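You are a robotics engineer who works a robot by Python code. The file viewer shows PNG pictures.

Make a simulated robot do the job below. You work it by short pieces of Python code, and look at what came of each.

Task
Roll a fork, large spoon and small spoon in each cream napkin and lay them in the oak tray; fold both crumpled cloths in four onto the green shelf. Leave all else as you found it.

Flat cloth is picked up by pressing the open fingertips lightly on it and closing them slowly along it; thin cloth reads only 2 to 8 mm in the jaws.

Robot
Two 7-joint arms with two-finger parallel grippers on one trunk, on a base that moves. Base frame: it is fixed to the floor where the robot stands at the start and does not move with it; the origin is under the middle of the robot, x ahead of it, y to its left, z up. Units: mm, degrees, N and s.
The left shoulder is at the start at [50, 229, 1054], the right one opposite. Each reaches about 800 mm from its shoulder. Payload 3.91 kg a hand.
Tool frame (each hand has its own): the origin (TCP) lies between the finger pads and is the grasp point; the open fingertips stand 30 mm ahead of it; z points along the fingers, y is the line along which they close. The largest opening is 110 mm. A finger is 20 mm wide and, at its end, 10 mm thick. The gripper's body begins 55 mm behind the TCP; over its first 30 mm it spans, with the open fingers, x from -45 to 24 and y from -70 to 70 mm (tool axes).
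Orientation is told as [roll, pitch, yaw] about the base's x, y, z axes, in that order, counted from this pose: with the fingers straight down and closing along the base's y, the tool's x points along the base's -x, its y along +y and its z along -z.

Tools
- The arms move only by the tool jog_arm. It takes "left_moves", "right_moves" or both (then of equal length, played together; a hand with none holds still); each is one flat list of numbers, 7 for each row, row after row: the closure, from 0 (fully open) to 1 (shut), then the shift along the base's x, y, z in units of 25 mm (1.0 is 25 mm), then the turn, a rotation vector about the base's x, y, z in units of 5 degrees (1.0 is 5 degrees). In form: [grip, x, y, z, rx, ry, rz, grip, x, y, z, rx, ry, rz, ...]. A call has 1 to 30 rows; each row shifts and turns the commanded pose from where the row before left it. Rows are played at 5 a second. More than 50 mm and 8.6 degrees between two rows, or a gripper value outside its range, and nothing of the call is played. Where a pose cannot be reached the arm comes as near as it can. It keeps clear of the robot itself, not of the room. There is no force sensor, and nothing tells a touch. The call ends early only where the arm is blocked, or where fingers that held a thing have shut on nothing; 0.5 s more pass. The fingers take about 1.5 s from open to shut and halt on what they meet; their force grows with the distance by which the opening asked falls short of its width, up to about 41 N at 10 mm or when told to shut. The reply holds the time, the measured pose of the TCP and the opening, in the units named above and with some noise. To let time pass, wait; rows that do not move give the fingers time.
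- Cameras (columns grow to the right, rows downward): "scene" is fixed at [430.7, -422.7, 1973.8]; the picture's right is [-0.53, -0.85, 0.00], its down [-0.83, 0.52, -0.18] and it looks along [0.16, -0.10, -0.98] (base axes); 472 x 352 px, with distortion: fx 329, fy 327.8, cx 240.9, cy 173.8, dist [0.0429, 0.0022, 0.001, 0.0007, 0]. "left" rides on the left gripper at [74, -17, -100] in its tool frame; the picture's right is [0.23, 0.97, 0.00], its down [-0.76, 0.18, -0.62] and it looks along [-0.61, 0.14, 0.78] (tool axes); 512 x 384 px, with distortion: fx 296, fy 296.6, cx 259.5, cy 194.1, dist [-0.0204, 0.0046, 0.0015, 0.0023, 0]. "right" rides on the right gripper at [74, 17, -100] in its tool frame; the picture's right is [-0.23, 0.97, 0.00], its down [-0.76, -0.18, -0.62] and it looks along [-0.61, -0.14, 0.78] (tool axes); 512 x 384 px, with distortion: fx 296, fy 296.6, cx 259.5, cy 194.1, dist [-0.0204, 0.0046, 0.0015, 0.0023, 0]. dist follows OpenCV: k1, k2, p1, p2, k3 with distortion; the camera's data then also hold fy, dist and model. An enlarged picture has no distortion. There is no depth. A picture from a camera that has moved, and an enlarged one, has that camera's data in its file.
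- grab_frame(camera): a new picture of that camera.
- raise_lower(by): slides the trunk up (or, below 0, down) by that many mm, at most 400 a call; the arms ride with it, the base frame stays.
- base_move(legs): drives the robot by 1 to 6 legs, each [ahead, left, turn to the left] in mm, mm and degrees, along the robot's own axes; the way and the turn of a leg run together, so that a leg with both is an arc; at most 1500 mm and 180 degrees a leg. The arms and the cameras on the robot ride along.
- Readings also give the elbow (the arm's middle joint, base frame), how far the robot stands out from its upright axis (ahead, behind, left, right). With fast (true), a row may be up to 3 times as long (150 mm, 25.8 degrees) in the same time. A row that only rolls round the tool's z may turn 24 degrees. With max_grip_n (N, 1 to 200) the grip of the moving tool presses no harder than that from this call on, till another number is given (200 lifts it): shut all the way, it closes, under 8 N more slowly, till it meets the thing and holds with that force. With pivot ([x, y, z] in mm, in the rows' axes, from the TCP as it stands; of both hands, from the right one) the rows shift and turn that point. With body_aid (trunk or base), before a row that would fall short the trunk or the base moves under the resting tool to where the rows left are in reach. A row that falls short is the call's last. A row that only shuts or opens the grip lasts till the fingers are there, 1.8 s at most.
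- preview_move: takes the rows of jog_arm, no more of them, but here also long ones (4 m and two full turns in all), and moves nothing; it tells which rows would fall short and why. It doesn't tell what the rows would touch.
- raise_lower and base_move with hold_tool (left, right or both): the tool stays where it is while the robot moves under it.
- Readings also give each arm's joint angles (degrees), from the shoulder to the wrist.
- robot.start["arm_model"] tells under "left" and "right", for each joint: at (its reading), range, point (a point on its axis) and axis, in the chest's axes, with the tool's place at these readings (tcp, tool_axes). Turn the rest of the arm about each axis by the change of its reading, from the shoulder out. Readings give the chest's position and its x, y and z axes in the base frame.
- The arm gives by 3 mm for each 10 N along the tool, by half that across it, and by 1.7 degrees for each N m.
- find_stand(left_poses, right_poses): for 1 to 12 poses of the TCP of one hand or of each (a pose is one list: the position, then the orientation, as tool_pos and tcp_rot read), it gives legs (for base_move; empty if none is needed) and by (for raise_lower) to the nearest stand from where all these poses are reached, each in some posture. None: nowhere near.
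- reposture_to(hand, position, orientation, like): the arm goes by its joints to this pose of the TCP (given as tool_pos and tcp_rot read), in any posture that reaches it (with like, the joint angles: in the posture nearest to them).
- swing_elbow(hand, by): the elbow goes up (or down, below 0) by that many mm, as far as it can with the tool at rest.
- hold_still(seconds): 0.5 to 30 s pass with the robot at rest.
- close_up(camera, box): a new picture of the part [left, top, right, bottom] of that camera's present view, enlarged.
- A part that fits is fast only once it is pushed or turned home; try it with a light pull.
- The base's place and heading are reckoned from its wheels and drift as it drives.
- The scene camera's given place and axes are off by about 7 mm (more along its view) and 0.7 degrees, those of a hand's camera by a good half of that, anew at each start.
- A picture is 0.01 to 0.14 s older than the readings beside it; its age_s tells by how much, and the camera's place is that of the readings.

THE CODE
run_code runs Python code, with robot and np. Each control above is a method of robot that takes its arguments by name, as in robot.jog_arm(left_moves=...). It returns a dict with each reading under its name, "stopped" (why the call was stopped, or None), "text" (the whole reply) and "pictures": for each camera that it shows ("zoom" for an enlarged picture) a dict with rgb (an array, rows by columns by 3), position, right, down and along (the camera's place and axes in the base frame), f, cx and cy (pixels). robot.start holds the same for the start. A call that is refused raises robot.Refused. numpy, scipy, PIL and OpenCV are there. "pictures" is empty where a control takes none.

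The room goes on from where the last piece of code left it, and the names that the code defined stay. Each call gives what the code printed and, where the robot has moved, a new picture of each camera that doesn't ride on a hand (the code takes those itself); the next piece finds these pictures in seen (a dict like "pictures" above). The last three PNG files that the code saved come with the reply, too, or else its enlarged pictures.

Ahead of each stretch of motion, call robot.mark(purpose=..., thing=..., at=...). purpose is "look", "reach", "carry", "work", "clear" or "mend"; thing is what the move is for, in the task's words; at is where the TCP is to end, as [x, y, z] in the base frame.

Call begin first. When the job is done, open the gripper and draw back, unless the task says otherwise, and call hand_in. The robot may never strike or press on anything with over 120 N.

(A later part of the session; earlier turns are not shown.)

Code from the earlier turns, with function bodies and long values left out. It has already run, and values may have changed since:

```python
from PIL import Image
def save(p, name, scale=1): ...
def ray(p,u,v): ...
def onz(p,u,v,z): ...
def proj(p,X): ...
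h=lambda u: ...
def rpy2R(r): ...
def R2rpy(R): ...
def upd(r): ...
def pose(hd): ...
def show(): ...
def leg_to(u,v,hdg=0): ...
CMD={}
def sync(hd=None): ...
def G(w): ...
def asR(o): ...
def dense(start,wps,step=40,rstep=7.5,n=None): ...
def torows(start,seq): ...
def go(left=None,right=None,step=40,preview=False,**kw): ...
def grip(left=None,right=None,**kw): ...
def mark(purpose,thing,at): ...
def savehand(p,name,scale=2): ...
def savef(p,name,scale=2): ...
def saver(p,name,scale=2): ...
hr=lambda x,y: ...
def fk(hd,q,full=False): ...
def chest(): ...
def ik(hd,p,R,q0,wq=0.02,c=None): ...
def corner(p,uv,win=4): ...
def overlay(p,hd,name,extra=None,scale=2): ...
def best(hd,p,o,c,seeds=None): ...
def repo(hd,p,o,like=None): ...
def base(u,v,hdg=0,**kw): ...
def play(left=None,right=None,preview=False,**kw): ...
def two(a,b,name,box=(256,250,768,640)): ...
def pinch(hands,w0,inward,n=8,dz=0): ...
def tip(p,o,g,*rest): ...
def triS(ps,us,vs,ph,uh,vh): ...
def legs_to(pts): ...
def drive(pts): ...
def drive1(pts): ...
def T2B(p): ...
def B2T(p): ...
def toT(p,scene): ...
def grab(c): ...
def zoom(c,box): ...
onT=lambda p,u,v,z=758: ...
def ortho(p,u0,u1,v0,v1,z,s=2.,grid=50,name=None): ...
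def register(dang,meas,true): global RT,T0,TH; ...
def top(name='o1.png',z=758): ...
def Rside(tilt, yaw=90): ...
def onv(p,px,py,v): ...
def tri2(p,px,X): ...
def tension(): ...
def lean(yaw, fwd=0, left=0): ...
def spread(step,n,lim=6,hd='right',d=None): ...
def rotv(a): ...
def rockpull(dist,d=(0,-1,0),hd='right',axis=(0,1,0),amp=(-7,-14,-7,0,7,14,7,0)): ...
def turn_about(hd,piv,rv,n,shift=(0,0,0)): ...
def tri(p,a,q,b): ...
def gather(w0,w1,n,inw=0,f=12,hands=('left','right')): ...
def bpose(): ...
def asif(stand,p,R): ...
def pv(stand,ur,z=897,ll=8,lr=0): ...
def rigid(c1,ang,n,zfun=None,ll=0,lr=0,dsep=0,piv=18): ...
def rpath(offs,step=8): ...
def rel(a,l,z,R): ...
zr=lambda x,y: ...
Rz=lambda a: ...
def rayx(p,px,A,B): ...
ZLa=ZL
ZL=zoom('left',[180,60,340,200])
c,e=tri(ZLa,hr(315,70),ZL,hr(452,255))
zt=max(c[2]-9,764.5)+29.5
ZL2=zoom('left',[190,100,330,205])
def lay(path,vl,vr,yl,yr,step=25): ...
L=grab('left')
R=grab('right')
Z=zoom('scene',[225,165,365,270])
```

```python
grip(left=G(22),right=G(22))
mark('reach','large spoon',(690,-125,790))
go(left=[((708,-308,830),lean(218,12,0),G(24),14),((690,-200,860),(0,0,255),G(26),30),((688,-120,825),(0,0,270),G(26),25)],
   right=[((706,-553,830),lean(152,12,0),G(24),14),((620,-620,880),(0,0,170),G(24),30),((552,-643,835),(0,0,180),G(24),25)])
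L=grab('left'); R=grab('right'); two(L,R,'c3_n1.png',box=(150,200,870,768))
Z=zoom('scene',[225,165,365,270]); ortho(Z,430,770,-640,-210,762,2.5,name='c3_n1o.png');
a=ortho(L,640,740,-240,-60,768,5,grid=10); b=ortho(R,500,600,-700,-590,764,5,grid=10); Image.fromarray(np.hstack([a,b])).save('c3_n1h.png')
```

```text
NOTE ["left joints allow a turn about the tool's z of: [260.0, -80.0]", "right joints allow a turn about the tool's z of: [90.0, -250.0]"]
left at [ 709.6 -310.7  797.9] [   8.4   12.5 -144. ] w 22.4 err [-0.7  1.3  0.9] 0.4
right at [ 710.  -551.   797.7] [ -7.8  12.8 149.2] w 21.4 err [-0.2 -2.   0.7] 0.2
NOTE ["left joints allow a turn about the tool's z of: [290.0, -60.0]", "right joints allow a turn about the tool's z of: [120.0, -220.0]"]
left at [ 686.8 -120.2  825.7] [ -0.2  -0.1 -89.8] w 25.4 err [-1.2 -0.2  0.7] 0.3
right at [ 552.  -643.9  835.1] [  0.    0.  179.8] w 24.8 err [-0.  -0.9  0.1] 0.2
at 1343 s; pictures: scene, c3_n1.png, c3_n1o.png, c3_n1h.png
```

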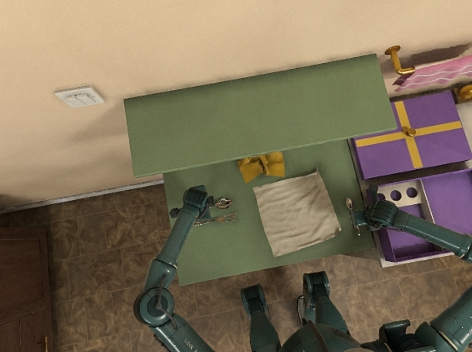

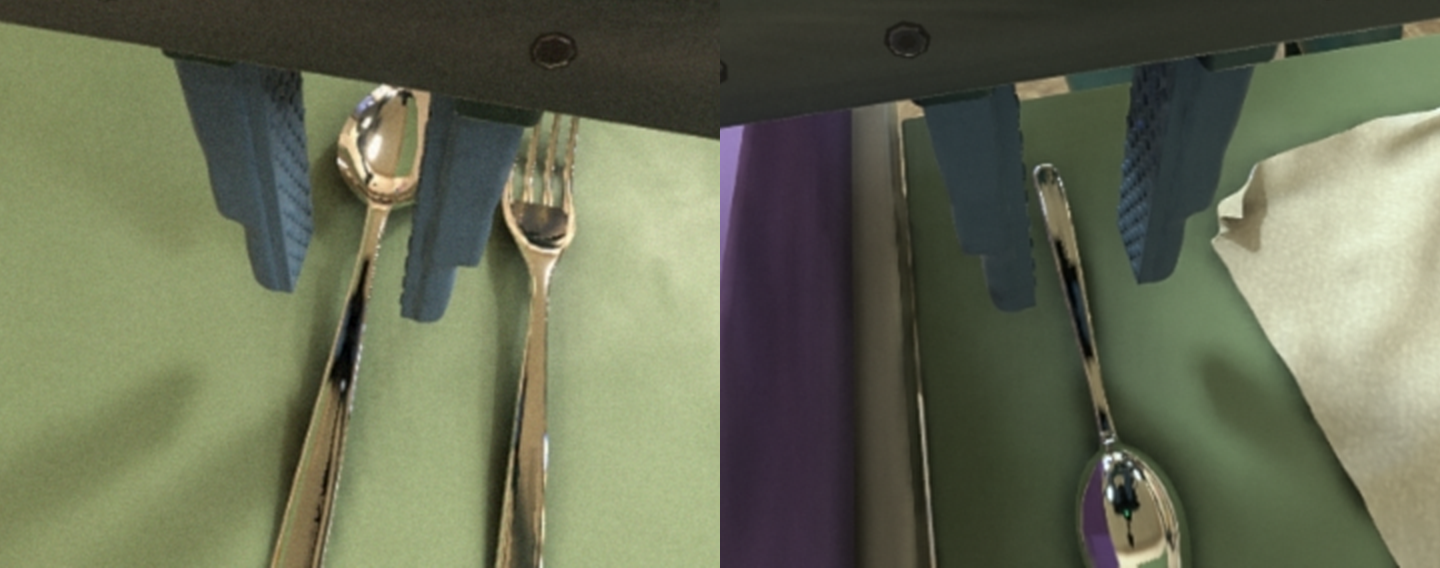

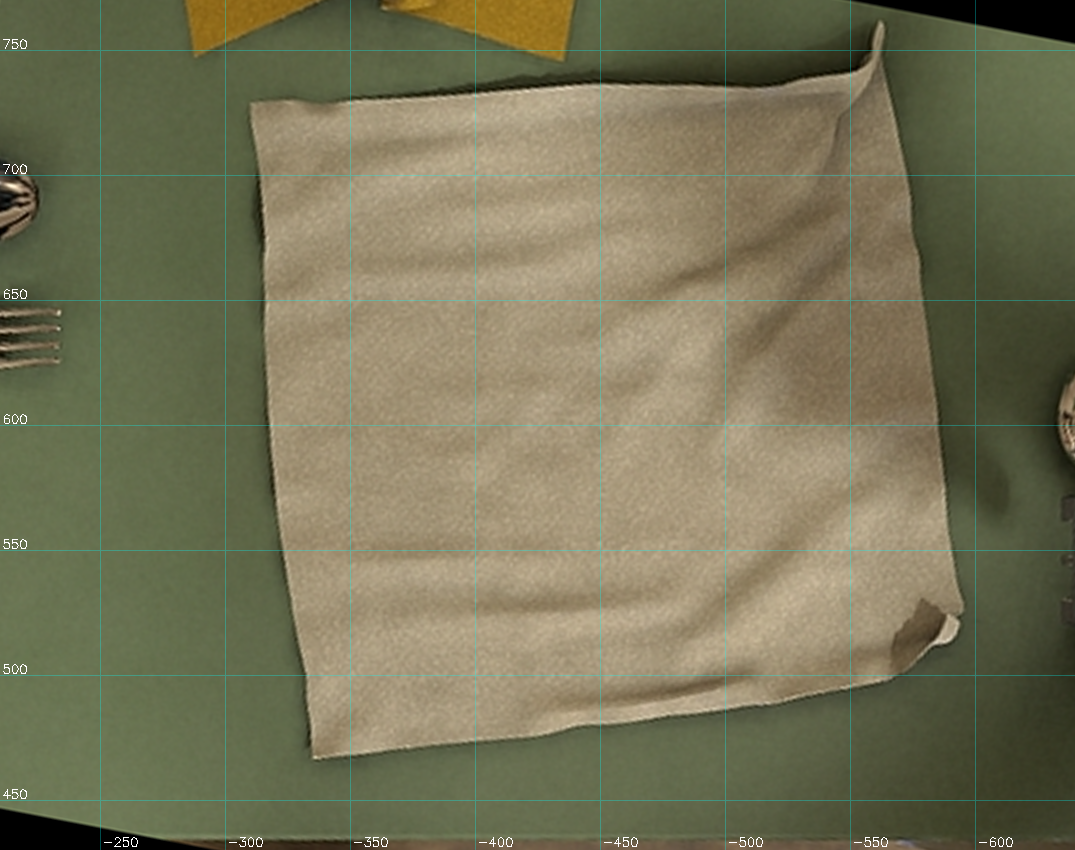

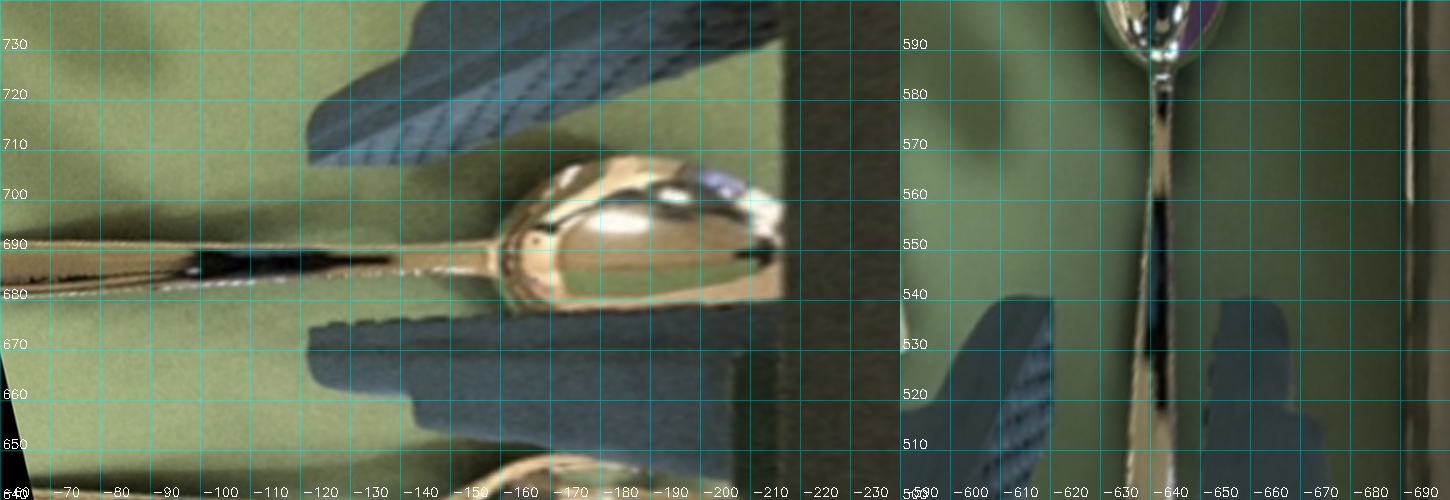

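```python
show()
import inspect
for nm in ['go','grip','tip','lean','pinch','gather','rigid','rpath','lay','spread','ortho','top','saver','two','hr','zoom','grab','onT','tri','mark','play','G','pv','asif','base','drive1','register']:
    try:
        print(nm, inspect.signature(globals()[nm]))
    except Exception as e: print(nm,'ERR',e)
L=grab('left');R=grab('right');S=grab('scene')
saver(L,'d1_L.png');saver(R,'d1_R.png')
ortho(S,420,860,-720,20,762,1.5,name='d1_S.png')
```

```text
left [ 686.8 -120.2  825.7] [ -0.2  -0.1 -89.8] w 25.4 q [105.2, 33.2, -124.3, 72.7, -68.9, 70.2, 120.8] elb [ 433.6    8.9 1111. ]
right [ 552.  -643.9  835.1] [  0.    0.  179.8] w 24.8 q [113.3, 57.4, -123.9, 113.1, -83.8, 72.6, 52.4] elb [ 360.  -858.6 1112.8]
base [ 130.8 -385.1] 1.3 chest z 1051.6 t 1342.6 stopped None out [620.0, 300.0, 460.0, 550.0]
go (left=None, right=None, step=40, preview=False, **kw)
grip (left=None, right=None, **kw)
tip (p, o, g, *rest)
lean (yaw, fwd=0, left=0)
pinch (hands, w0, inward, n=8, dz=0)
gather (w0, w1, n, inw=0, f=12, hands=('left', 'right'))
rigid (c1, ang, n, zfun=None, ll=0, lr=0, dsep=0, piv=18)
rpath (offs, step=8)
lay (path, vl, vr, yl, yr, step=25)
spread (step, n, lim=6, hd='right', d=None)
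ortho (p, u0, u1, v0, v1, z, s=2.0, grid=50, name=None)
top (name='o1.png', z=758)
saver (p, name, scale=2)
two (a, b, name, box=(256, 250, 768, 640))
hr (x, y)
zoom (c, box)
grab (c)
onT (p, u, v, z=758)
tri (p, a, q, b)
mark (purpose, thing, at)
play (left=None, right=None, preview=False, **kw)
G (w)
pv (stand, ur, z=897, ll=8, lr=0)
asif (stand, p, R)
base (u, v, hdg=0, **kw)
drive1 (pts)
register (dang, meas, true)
at 1343 s; pictures: d1_L.png, d1_R.png, d1_S.png
```

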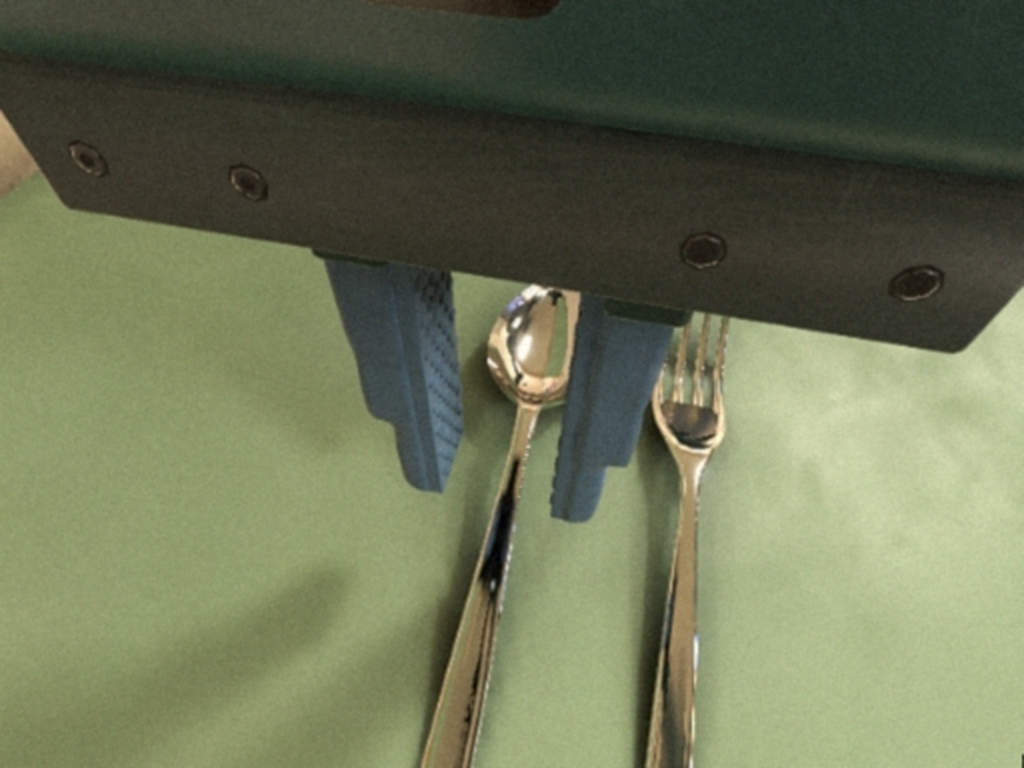

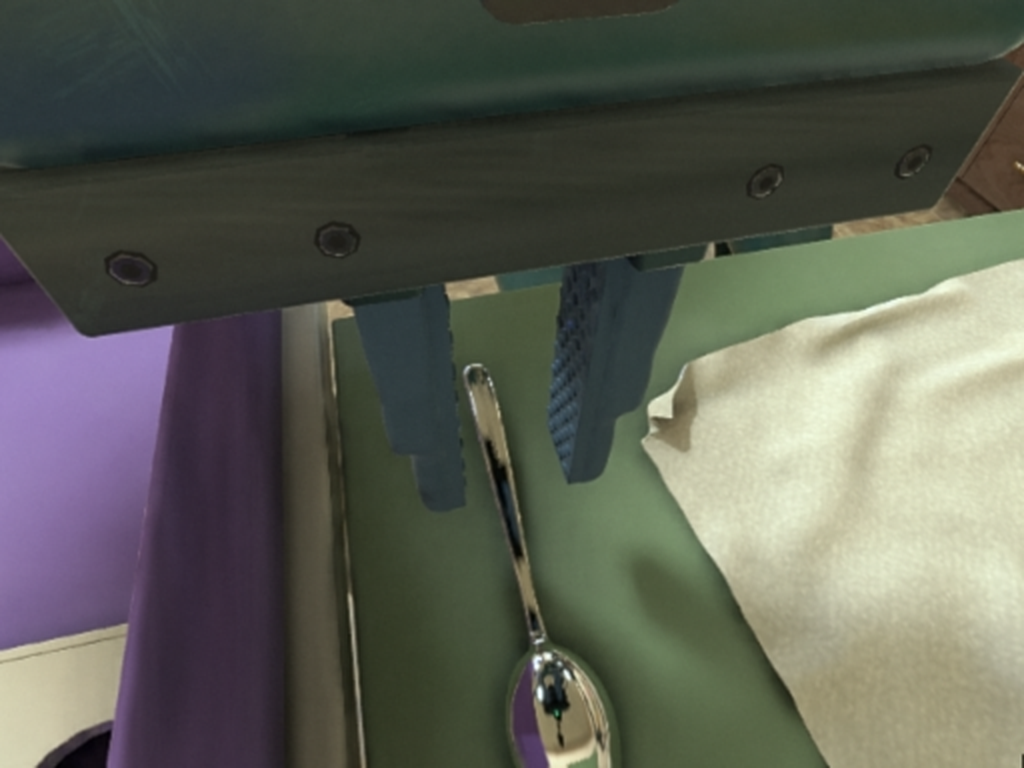

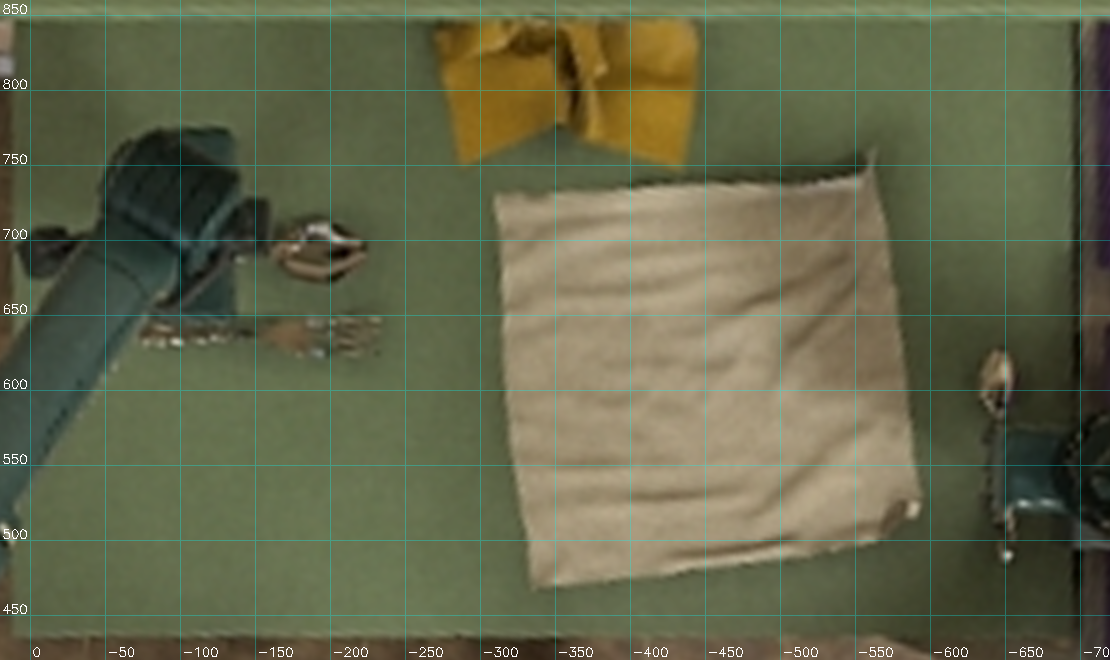

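```python
for nm,(x,y),z in [('LS neck',(528,405),768),('LS mid',(494,570),768),('LS h',(450,760),764),('LS tip',(548,290),768),('F neck',(691,470),768),('F h',(672,760),764)]:
    print(nm,np.round(onT(L,*hr(x,y),z),1))
for nm,(x,y),z in [('ss end',(474,366),765),('ss mid',(503,490),763),('ss neck',(538,635),762)]:
    print(nm,np.round(onT(R,*hr(x,y),z),1))
ortho(L,600,760,-260,-20,765,4,grid=20,name='d1_Lo.png')
ortho(R,460,660,-700,-540,763,4,grid=20,name='d1_Ro.png')
print(CMD)
```

```text
LS neck [ 688.8 -159.1  768. ]
LS mid [ 686.4 -102.8  768. ]
LS h [685.9 -58.  764. ]
LS tip [ 692.5 -214.6  768. ]
F neck [ 635.3 -146.6  768. ]
F h [635.5 -69.7 764. ]
ss end [ 485.6 -640.3  765. ]
ss mid [ 537.1 -641.3  763. ]
ss neck [ 582.7 -642.   762. ]
{'left': (array([ 688., -120.,  825.]), array([[ 0.,  1.,  0.],
       [ 1., -0.,  0.],
       [ 0.,  0., -1.]]), 0.7636363636363637), 'right': (array([ 552., -643.,  835.]), array([[ 1., -0.,  0.],
       [-0., -1., -0.],
       [ 0.,  0., -1.]]), 0.7818181818181819)}
at 1343 s; pictures: d1_Lo.png, d1_Ro.png
```

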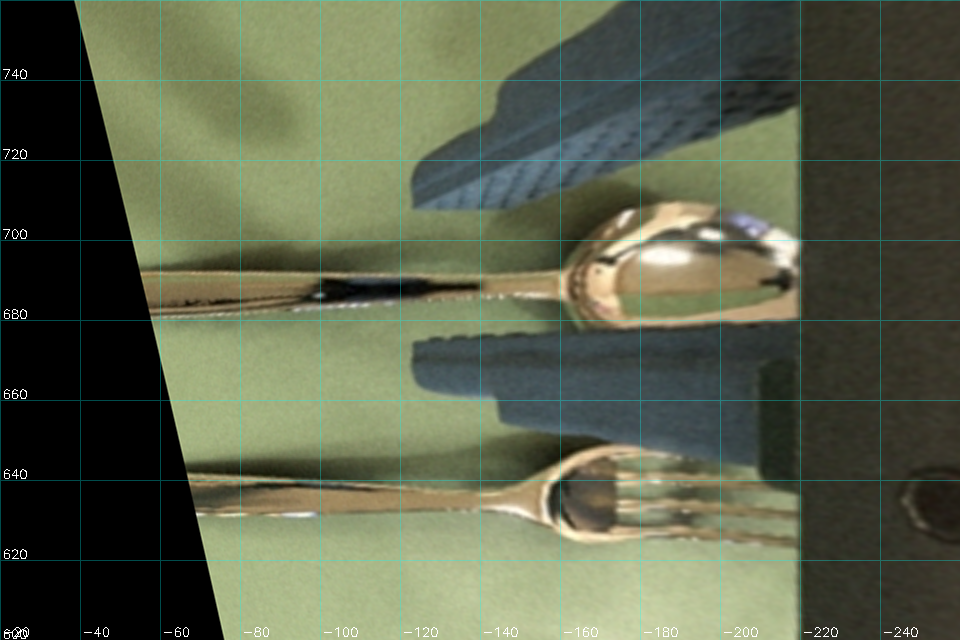

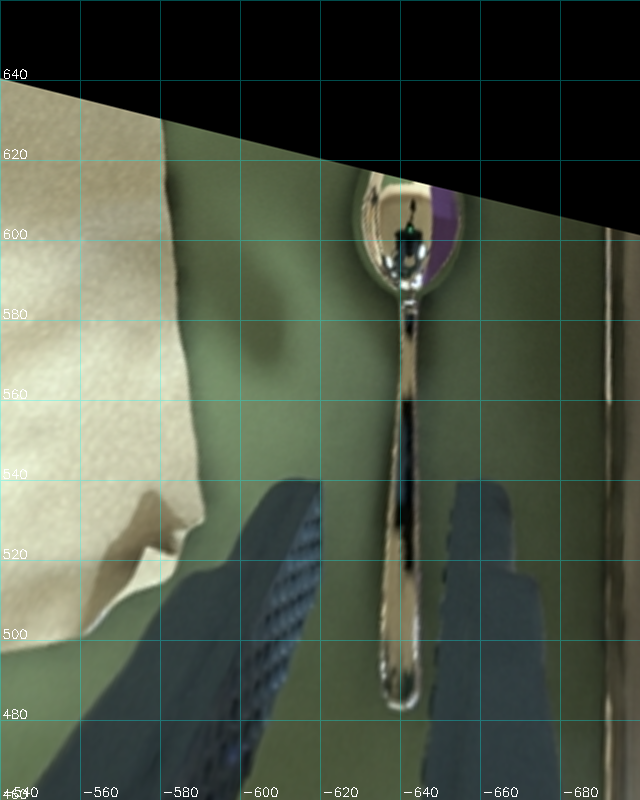

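```python
mark('reach','large spoon and small spoon',(688,-121,788.5))
go(left=[((688,-121,788.3),(0,0,271),G(24),20)],right=[((553,-641.5,790.5),(0,0,179),G(22),20)])
grip(left=1.0,right=1.0,max_grip_n=13)
show()
L=grab('left');R=grab('right');two(L,R,'d1_a.png')
```

```text
NOTE ["left joints allow a turn about the tool's z of: [290.0, -50.0]", "right joints allow a turn about the tool's z of: [120.0, -220.0]"]
left at [ 687.3 -120.7  789. ] [ -0.2  -0.1 -89.1] w 25.4 err [-0.7  0.3  0.7] 0.2
right at [ 552.6 -642.7  791. ] [  0.1   0.  179.1] w 21.4 err [-0.4 -1.2  0.5] 0.1
NOTE ["left joints allow a turn about the tool's z of: [290.0, -50.0]", "right joints allow a turn about the tool's z of: [120.0, -220.0]"]
left at [ 687.  -120.6  789.8] [ -0.2  -0.1 -89.1] w 7.3 err [-1.   0.4  1.5] 0.2
right at [ 552.4 -642.4  791. ] [  0.2   0.1 179.1] w 5.9 err [-0.6 -0.9  0.5] 0.2
left [ 687.  -120.6  789.8] [ -0.2  -0.1 -89.1] w 7.3 q [101.2, 32.3, -124.9, 71.3, -70.2, 66.7, 121.6] elb [ 439.9    5.4 1093.2]
right [ 552.4 -642.4  791. ] [  0.2   0.1 179.1] w 5.9 q [107.4, 55.9, -125.3, 111.8, -88.6, 67.3, 54.8] elb [ 372.2 -853.9 1097. ]
base [ 130.8 -385.1] 1.3 chest z 1051.6 t 1345.2 stopped None out [620.0, 300.0, 450.0, 550.0]
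at 1345 s; pictures: scene, d1_a.png
```

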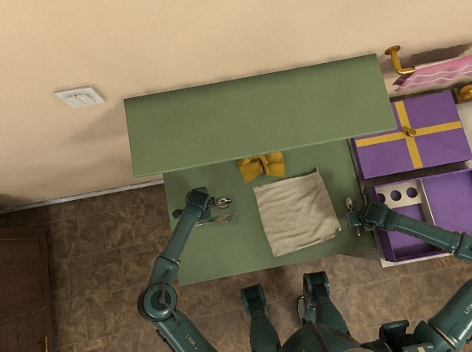

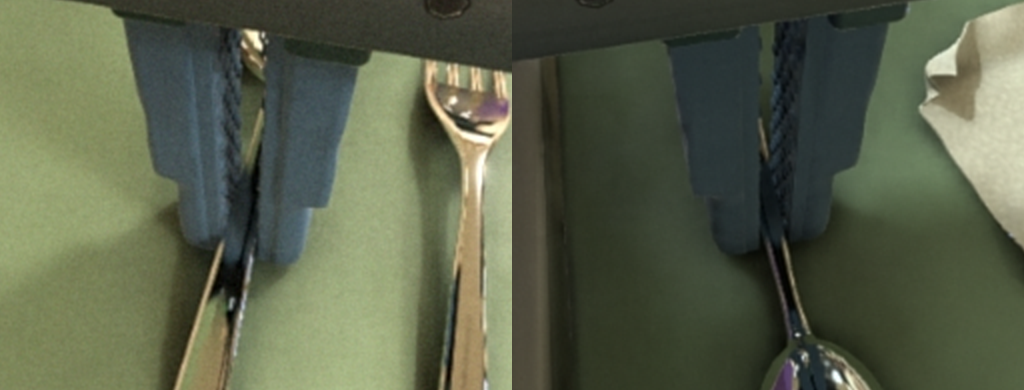

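```python
mark('carry','large spoon onto napkin',(548.5,-451,792))
go(left=[((684,-125,815),(0,0,271),1.0,12),((660,-190,845),(0,0,272),1.0,30),((570,-400,845),(0,0,275),1.0,35),((549,-450,822),(0,0,276),1.0,20)],max_grip_n=13)
L=grab('left');S=grab('scene');saver(L,'d1_b.png')
ortho(S,420,860,-720,20,762,1.5,name='d1_c.png')
```

```text
NOTE ["left joints allow a turn about the tool's z of: [350.0, 0.0]"]
left at [ 549.3 -449.5  823.2] [ -0.3   0.2 -83.9] w 6.6 err [0.3 0.5 1.2] 0.4
at 1349 s; pictures: scene, d1_b.png, d1_c.png
```

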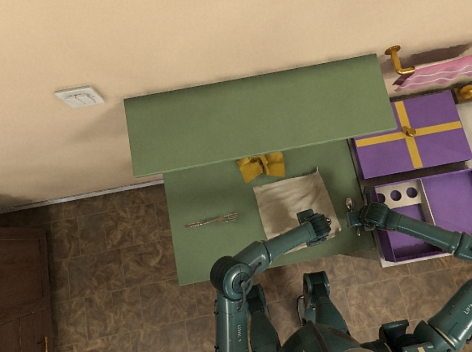

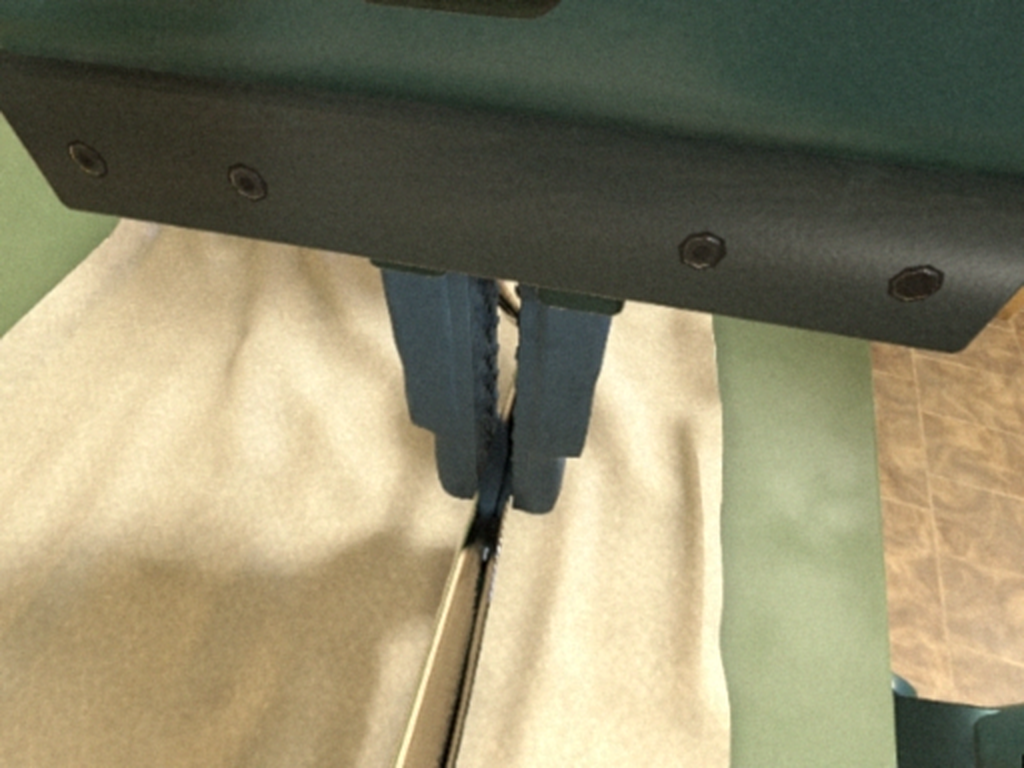

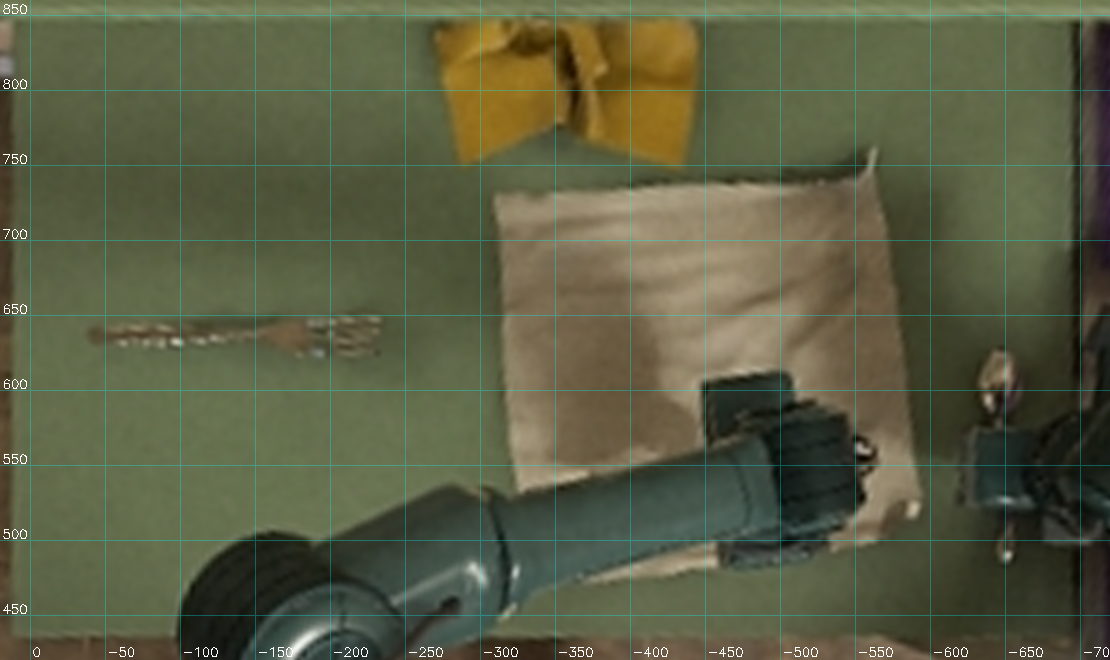

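```python
go(left=[((548.5,-450,800),(0,0,276),1.0,12),((548.5,-450,792.3),(0,0,276),1.0,5)],max_grip_n=13)
mark('clear','large spoon',(548.5,-450,830))
grip(left=G(22))
go(left=[((548.5,-449,835),(0,0,276),G(22),20)])
L1=grab('left')
mark('reach','fork',(635.5,-125,822))
go(left=[((575,-360,850),(0,0,274),G(24),40),((628,-170,848),(0,0,271),G(24),40),((635.5,-124,822),(0,0,270),G(24),25)])
L=grab('left');S=grab('scene');saver(L1,'d1_d.png')
ortho(L,580,720,-260,-20,765,4,grid=20,name='d1_e.png')
Z=zoom('scene',(240,160,350,265))
ortho(Z,440,780,-640,-290,762,2.5,grid=20,name='d1_f.png')
```

```text
NOTE ["left joints allow a turn about the tool's z of: [350.0, 0.0]"]
left at [ 547.9 -450.3  793.6] [ -0.3   0.1 -83.9] w 6.6 err [-0.6 -0.3  1.3] 0.3
NOTE ["left joints allow a turn about the tool's z of: [350.0, 0.0]"]
left at [ 548.2 -449.6  793.6] [ -0.3   0.1 -83.9] w 21.4 err [-0.3  0.4  1.3] 0.3
NOTE ["left joints allow a turn about the tool's z of: [350.0, -20.0]"]
left at [ 548.2 -448.5  835.7] [ -0.3   0.1 -83.9] w 21.4 err [-0.3  0.5  0.7] 0.3
NOTE ["left joints allow a turn about the tool's z of: [300.0, -50.0]"]
left at [ 635.5 -123.2  822.7] [ -0.2  -0.2 -90. ] w 24.8 err [0.  0.8 0.7] 0.3
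at 1355 s; pictures: scene, d1_d.png, d1_e.png, d1_f.png
```

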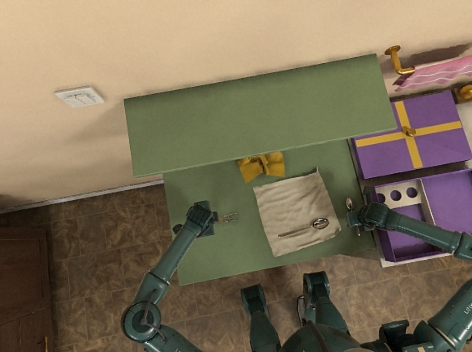

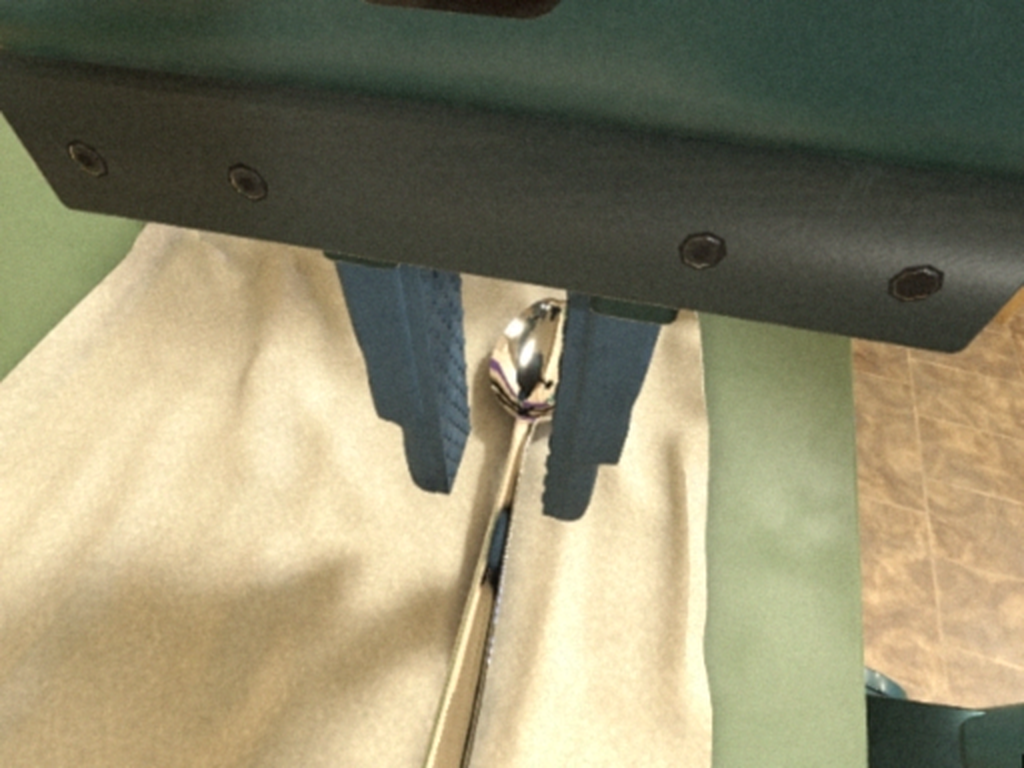

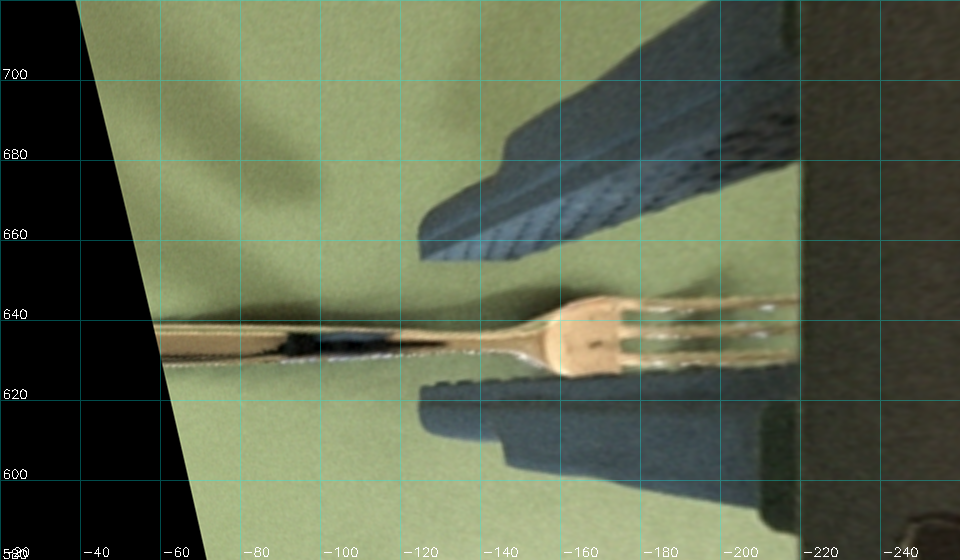

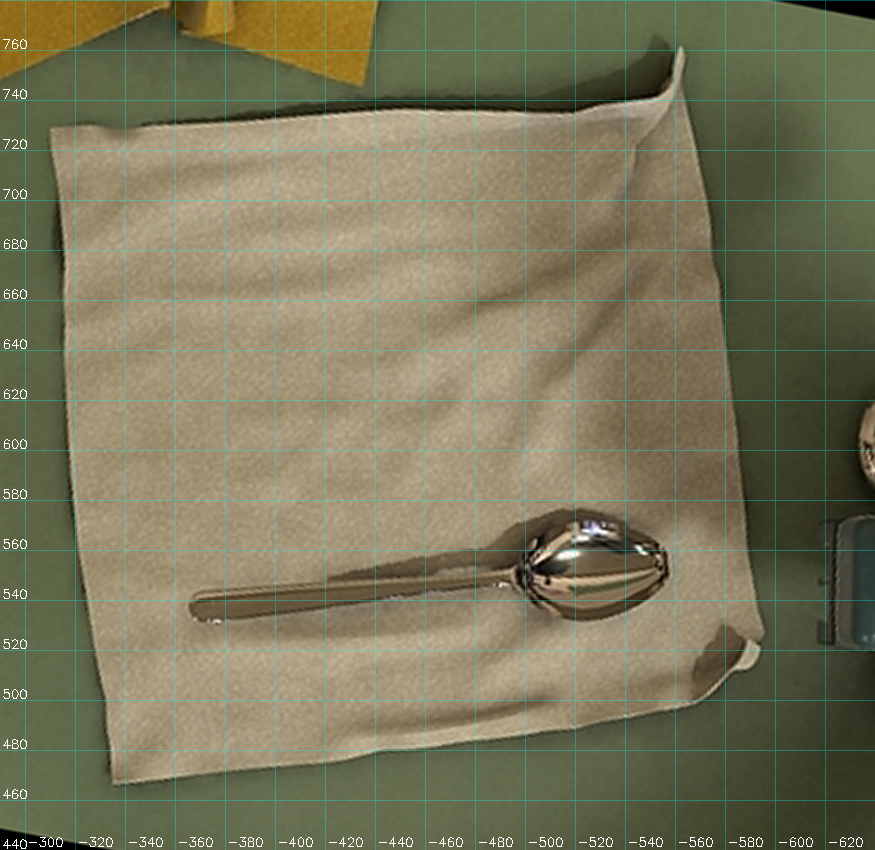

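```python
go(left=[((634.5,-124,791.0),(0,0,270.5),G(24),20)])
grip(left=1.0,max_grip_n=13)
mark('carry','fork onto the large spoon in the napkin',(547,-439.5,801))
go(left=[((632,-128,816),(0,0,270.5),1.0,12),((615,-190,848),(0,0,272),1.0,30),((560,-390,848),(0,0,275),1.0,35),((547,-439.5,822),(0,0,275.5),1.0,20)],max_grip_n=13)
L=grab('left');saver(L,'d1_g.png')
Z=zoom('scene',(240,160,350,265))
ortho(Z,440,780,-640,-290,762,2.5,grid=20,name='d1_h.png')
Z2=zoom('left',(200,90,320,260)); saver(Z2,'d1_i.png',1)
```

```text
NOTE ["left joints allow a turn about the tool's z of: [300.0, -40.0]"]
left at [ 634.4 -123.4  791.4] [ -0.2  -0.1 -89.5] w 24.8 err [-0.1  0.6  0.4] 0.2
NOTE ["left joints allow a turn about the tool's z of: [300.0, -40.0]"]
left at [ 634.  -123.2  791.5] [ -0.2  -0.1 -89.5] w 7.3 err [-0.5  0.8  0.5] 0.2
NOTE ["left joints allow a turn about the tool's z of: [350.0, 0.0]"]
left at [ 546.9 -438.1  822.1] [ -0.4   0.3 -84.5] w 7.3 err [-0.1  1.4  0.1] 0.5
at 1360 s; pictures: scene, d1_g.png, d1_h.png, d1_i.png
```

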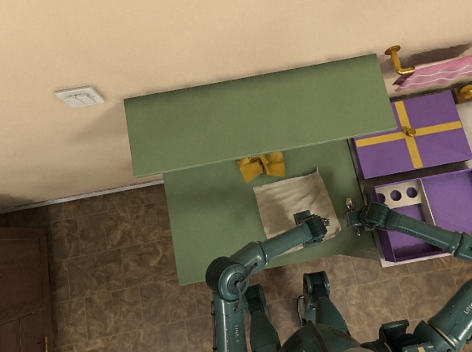

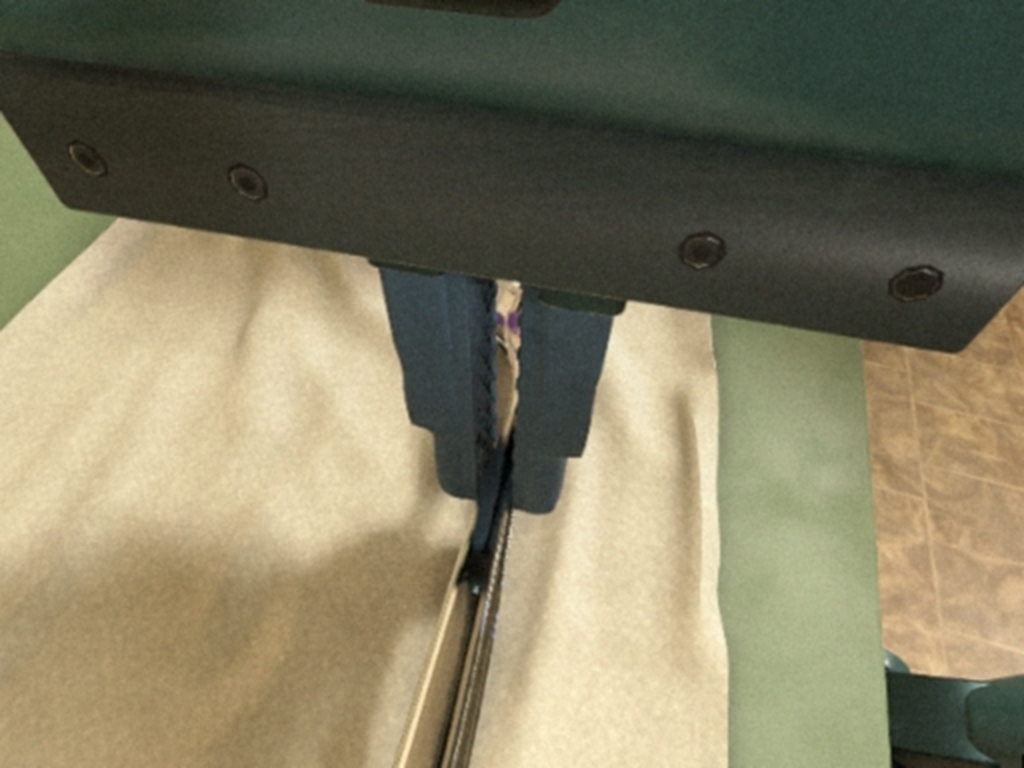

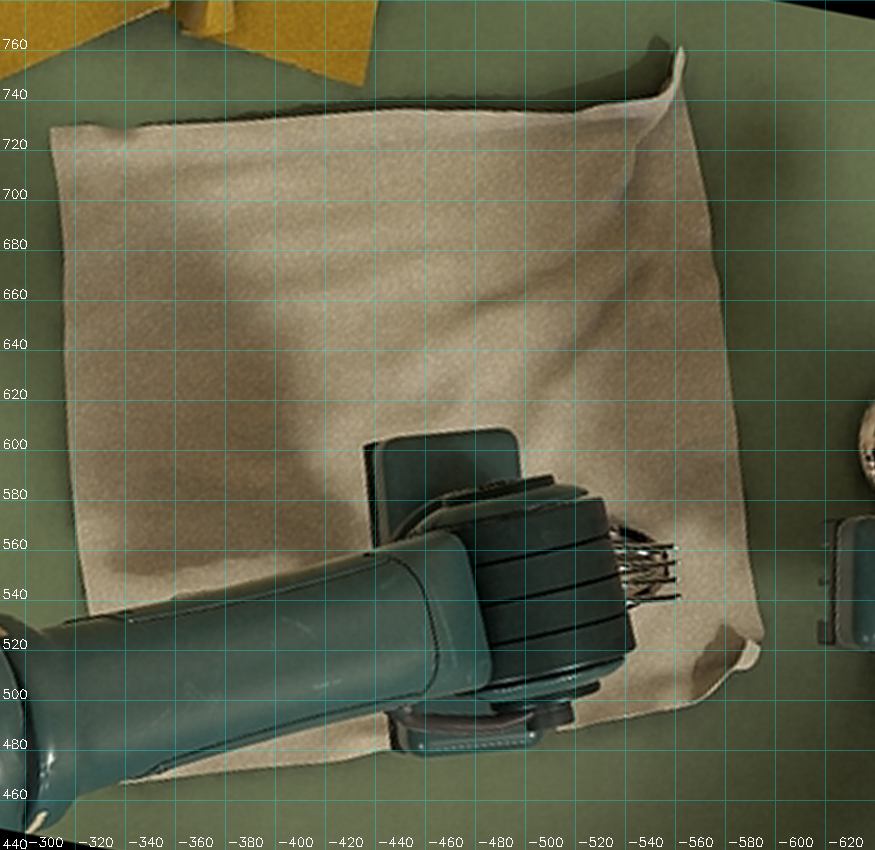

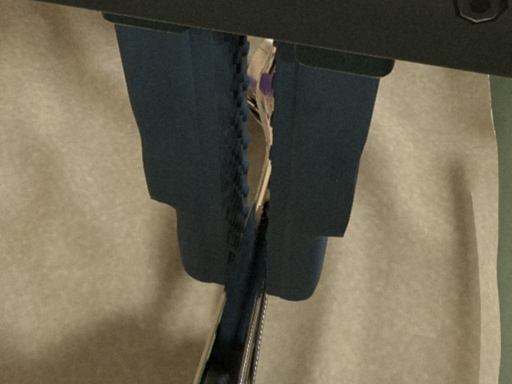

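```python
print(Z['position'])
Z=zoom('scene',(305,205,345,235))
ortho(Z,510,600,-590,-500,803,8,grid=10,name='d1_j.png')
ortho(L,500,600,-540,-350,800,5,grid=10,name='d1_k.png')
ortho(L1,500,600,-560,-350,768,5,grid=10,name='d1_l.png')
```

```text
[ 563.4 -234.2 1973.8]
at 1360 s; pictures: d1_j.png, d1_k.png, d1_l.png
```

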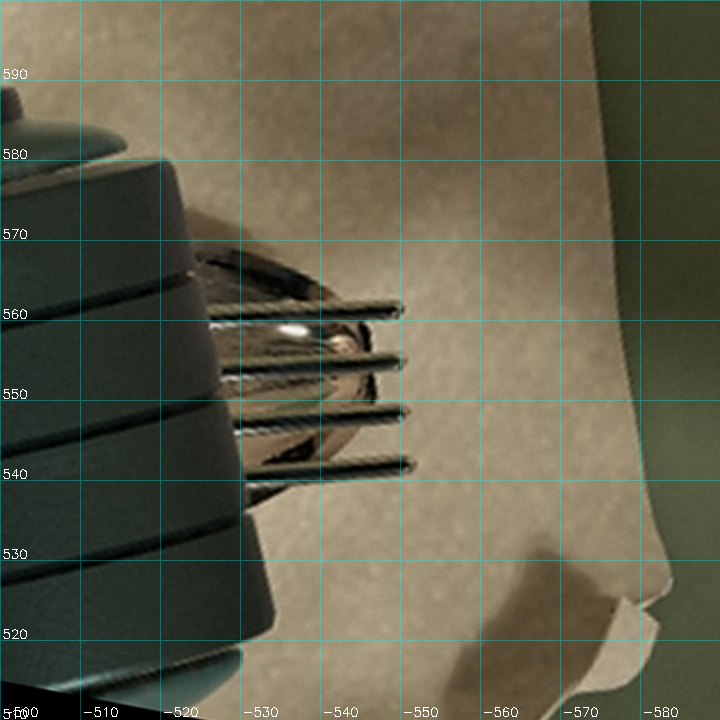

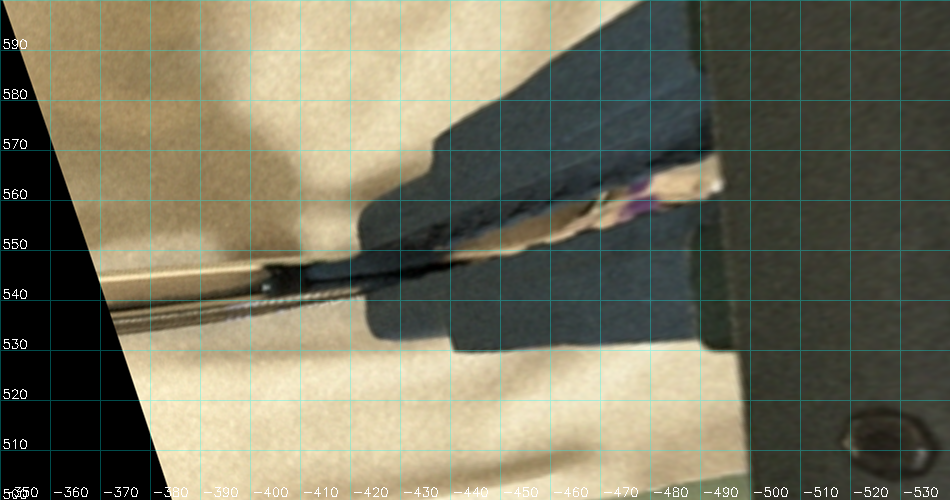

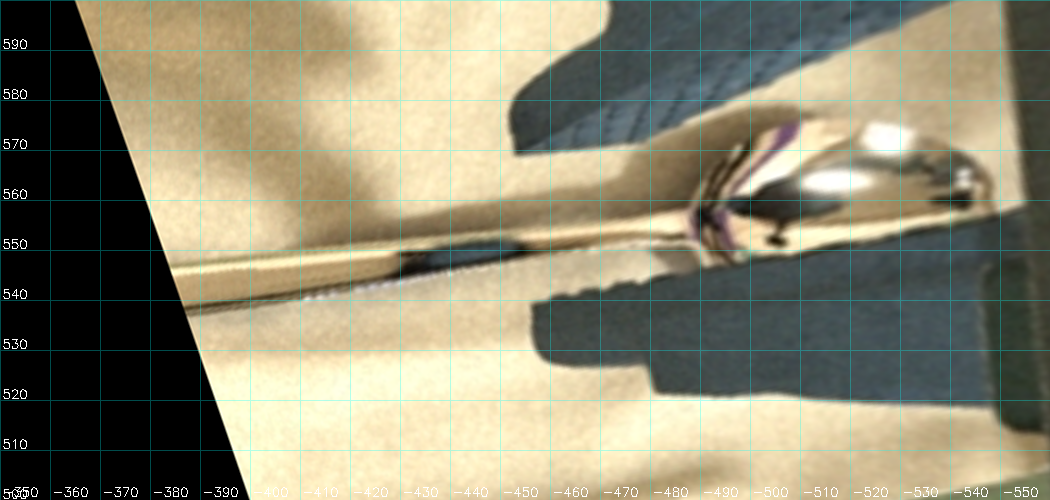

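```python
go(left=[((547.3,-435,808),(0,0,276.3),1.0,10),((547.3,-435,801.5),(0,0,276.3),1.0,4)],max_grip_n=13)
L=grab('left');saver(L,'d1_m.png')
Z=zoom('scene',(305,205,345,235))
ortho(Z,510,600,-590,-500,775,8,grid=10,name='d1_n.png')
```

```text
NOTE ["left joints allow a turn about the tool's z of: [350.0, 0.0]"]
left at [ 547.2 -434.7  802.6] [ -0.4   0.1 -83.7] w 6.9 err [-0.1  0.3  1.1] 0.4
at 1362 s; pictures: scene, d1_m.png, d1_n.png
```

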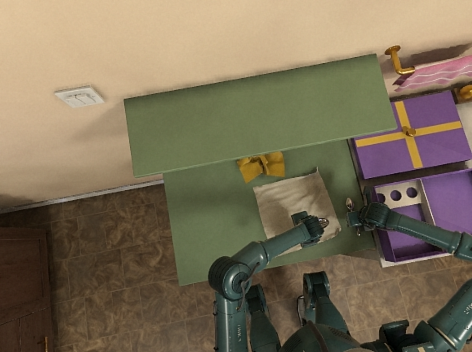

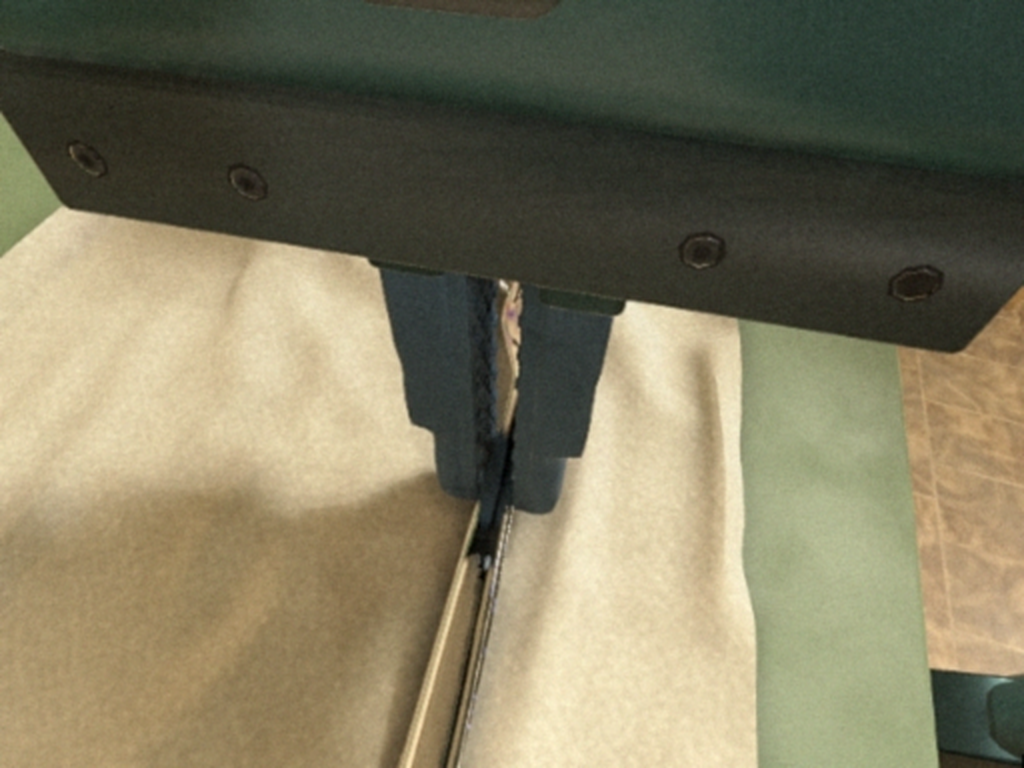

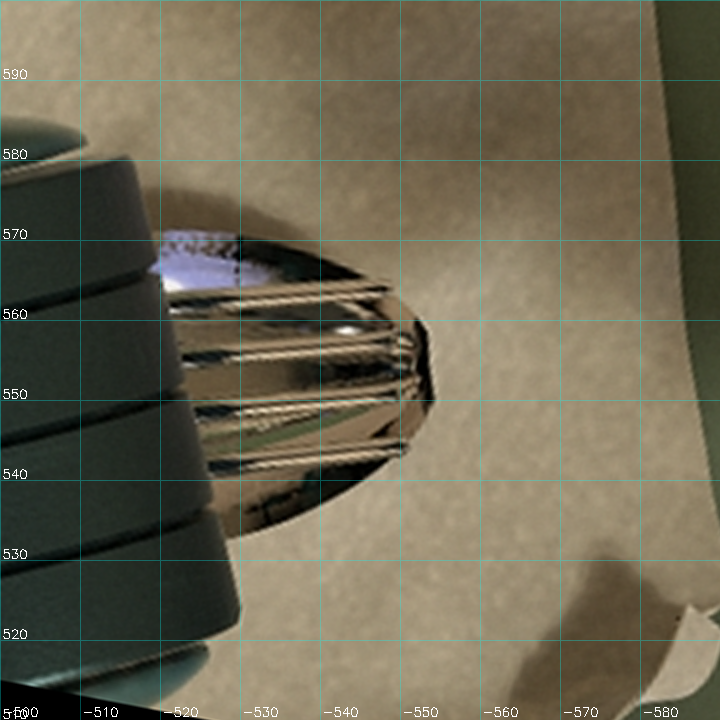

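```python
go(left=[((547.3,-435,800),(0,0,276.3),1.0,4)],max_grip_n=13)
mark('clear','fork',(490,-235,850))
grip(left=G(20))
go(left=[((547,-433,838),(0,0,276.3),G(20),20)])
L1=grab('left')
mark('carry','small spoon onto napkin',(524,-424,825))
go(left=[((520,-330,860),(0,0,245),G(30),40),((490,-235,855),(0,0,200),G(30),40)],
   right=[((553,-641,812),(0,0,179),1.0,10),((548,-600,845),(0,0,160),1.0,20)],max_grip_n=13)
go(right=[((535,-510,850),(0,0,120),1.0,25),((524,-424,828),(0,0,96),1.0,22)],max_grip_n=13)
R=grab('right');saver(L1,'d1_o.png');saver(R,'d1_p.png')
ortho(R,480,600,-520,-320,768,5,grid=10,name='d1_q.png')
```

```text
NOTE ["left joints allow a turn about the tool's z of: [350.0, 0.0]"]
left at [ 547.3 -434.7  801.2] [ -0.4   0.1 -83.7] w 6.9 err [0.  0.3 1.2] 0.4
NOTE ["left joints allow a turn about the tool's z of: [350.0, 0.0]"]
left at [ 547.2 -434.7  801. ] [ -0.4   0.1 -83.7] w 20.1 err [-0.1  0.3  1. ] 0.4
NOTE ["left joints allow a turn about the tool's z of: [350.0, -20.0]"]
left at [ 546.3 -432.3  838.3] [ -0.3   0.1 -83.7] w 20.1 err [-0.7  0.7  0.3] 0.3
NOTE ["left joints allow a turn about the tool's z of: [270.0, -80.0]", "right joints allow a turn about the tool's z of: [90.0, -250.0]"]
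left at [ 489.6 -234.4  855.7] [   0.     0.1 -159.8] w 30.0 err [-0.4  0.6  0.7] 0.2
right at [ 547.8 -601.7  845.3] [  0.   -0.2 159.7] w 5.9 err [-0.2 -1.7  0.3] 0.4
NOTE ["right joints allow a turn about the tool's z of: [20.0, -340.0]"]
right at [ 523.7 -424.7  827.9] [-0.1 -0.3 95.8] w 5.9 err [-0.3 -0.7 -0.1] 0.4
at 1369 s; pictures: scene, d1_o.png, d1_p.png, d1_q.png
```

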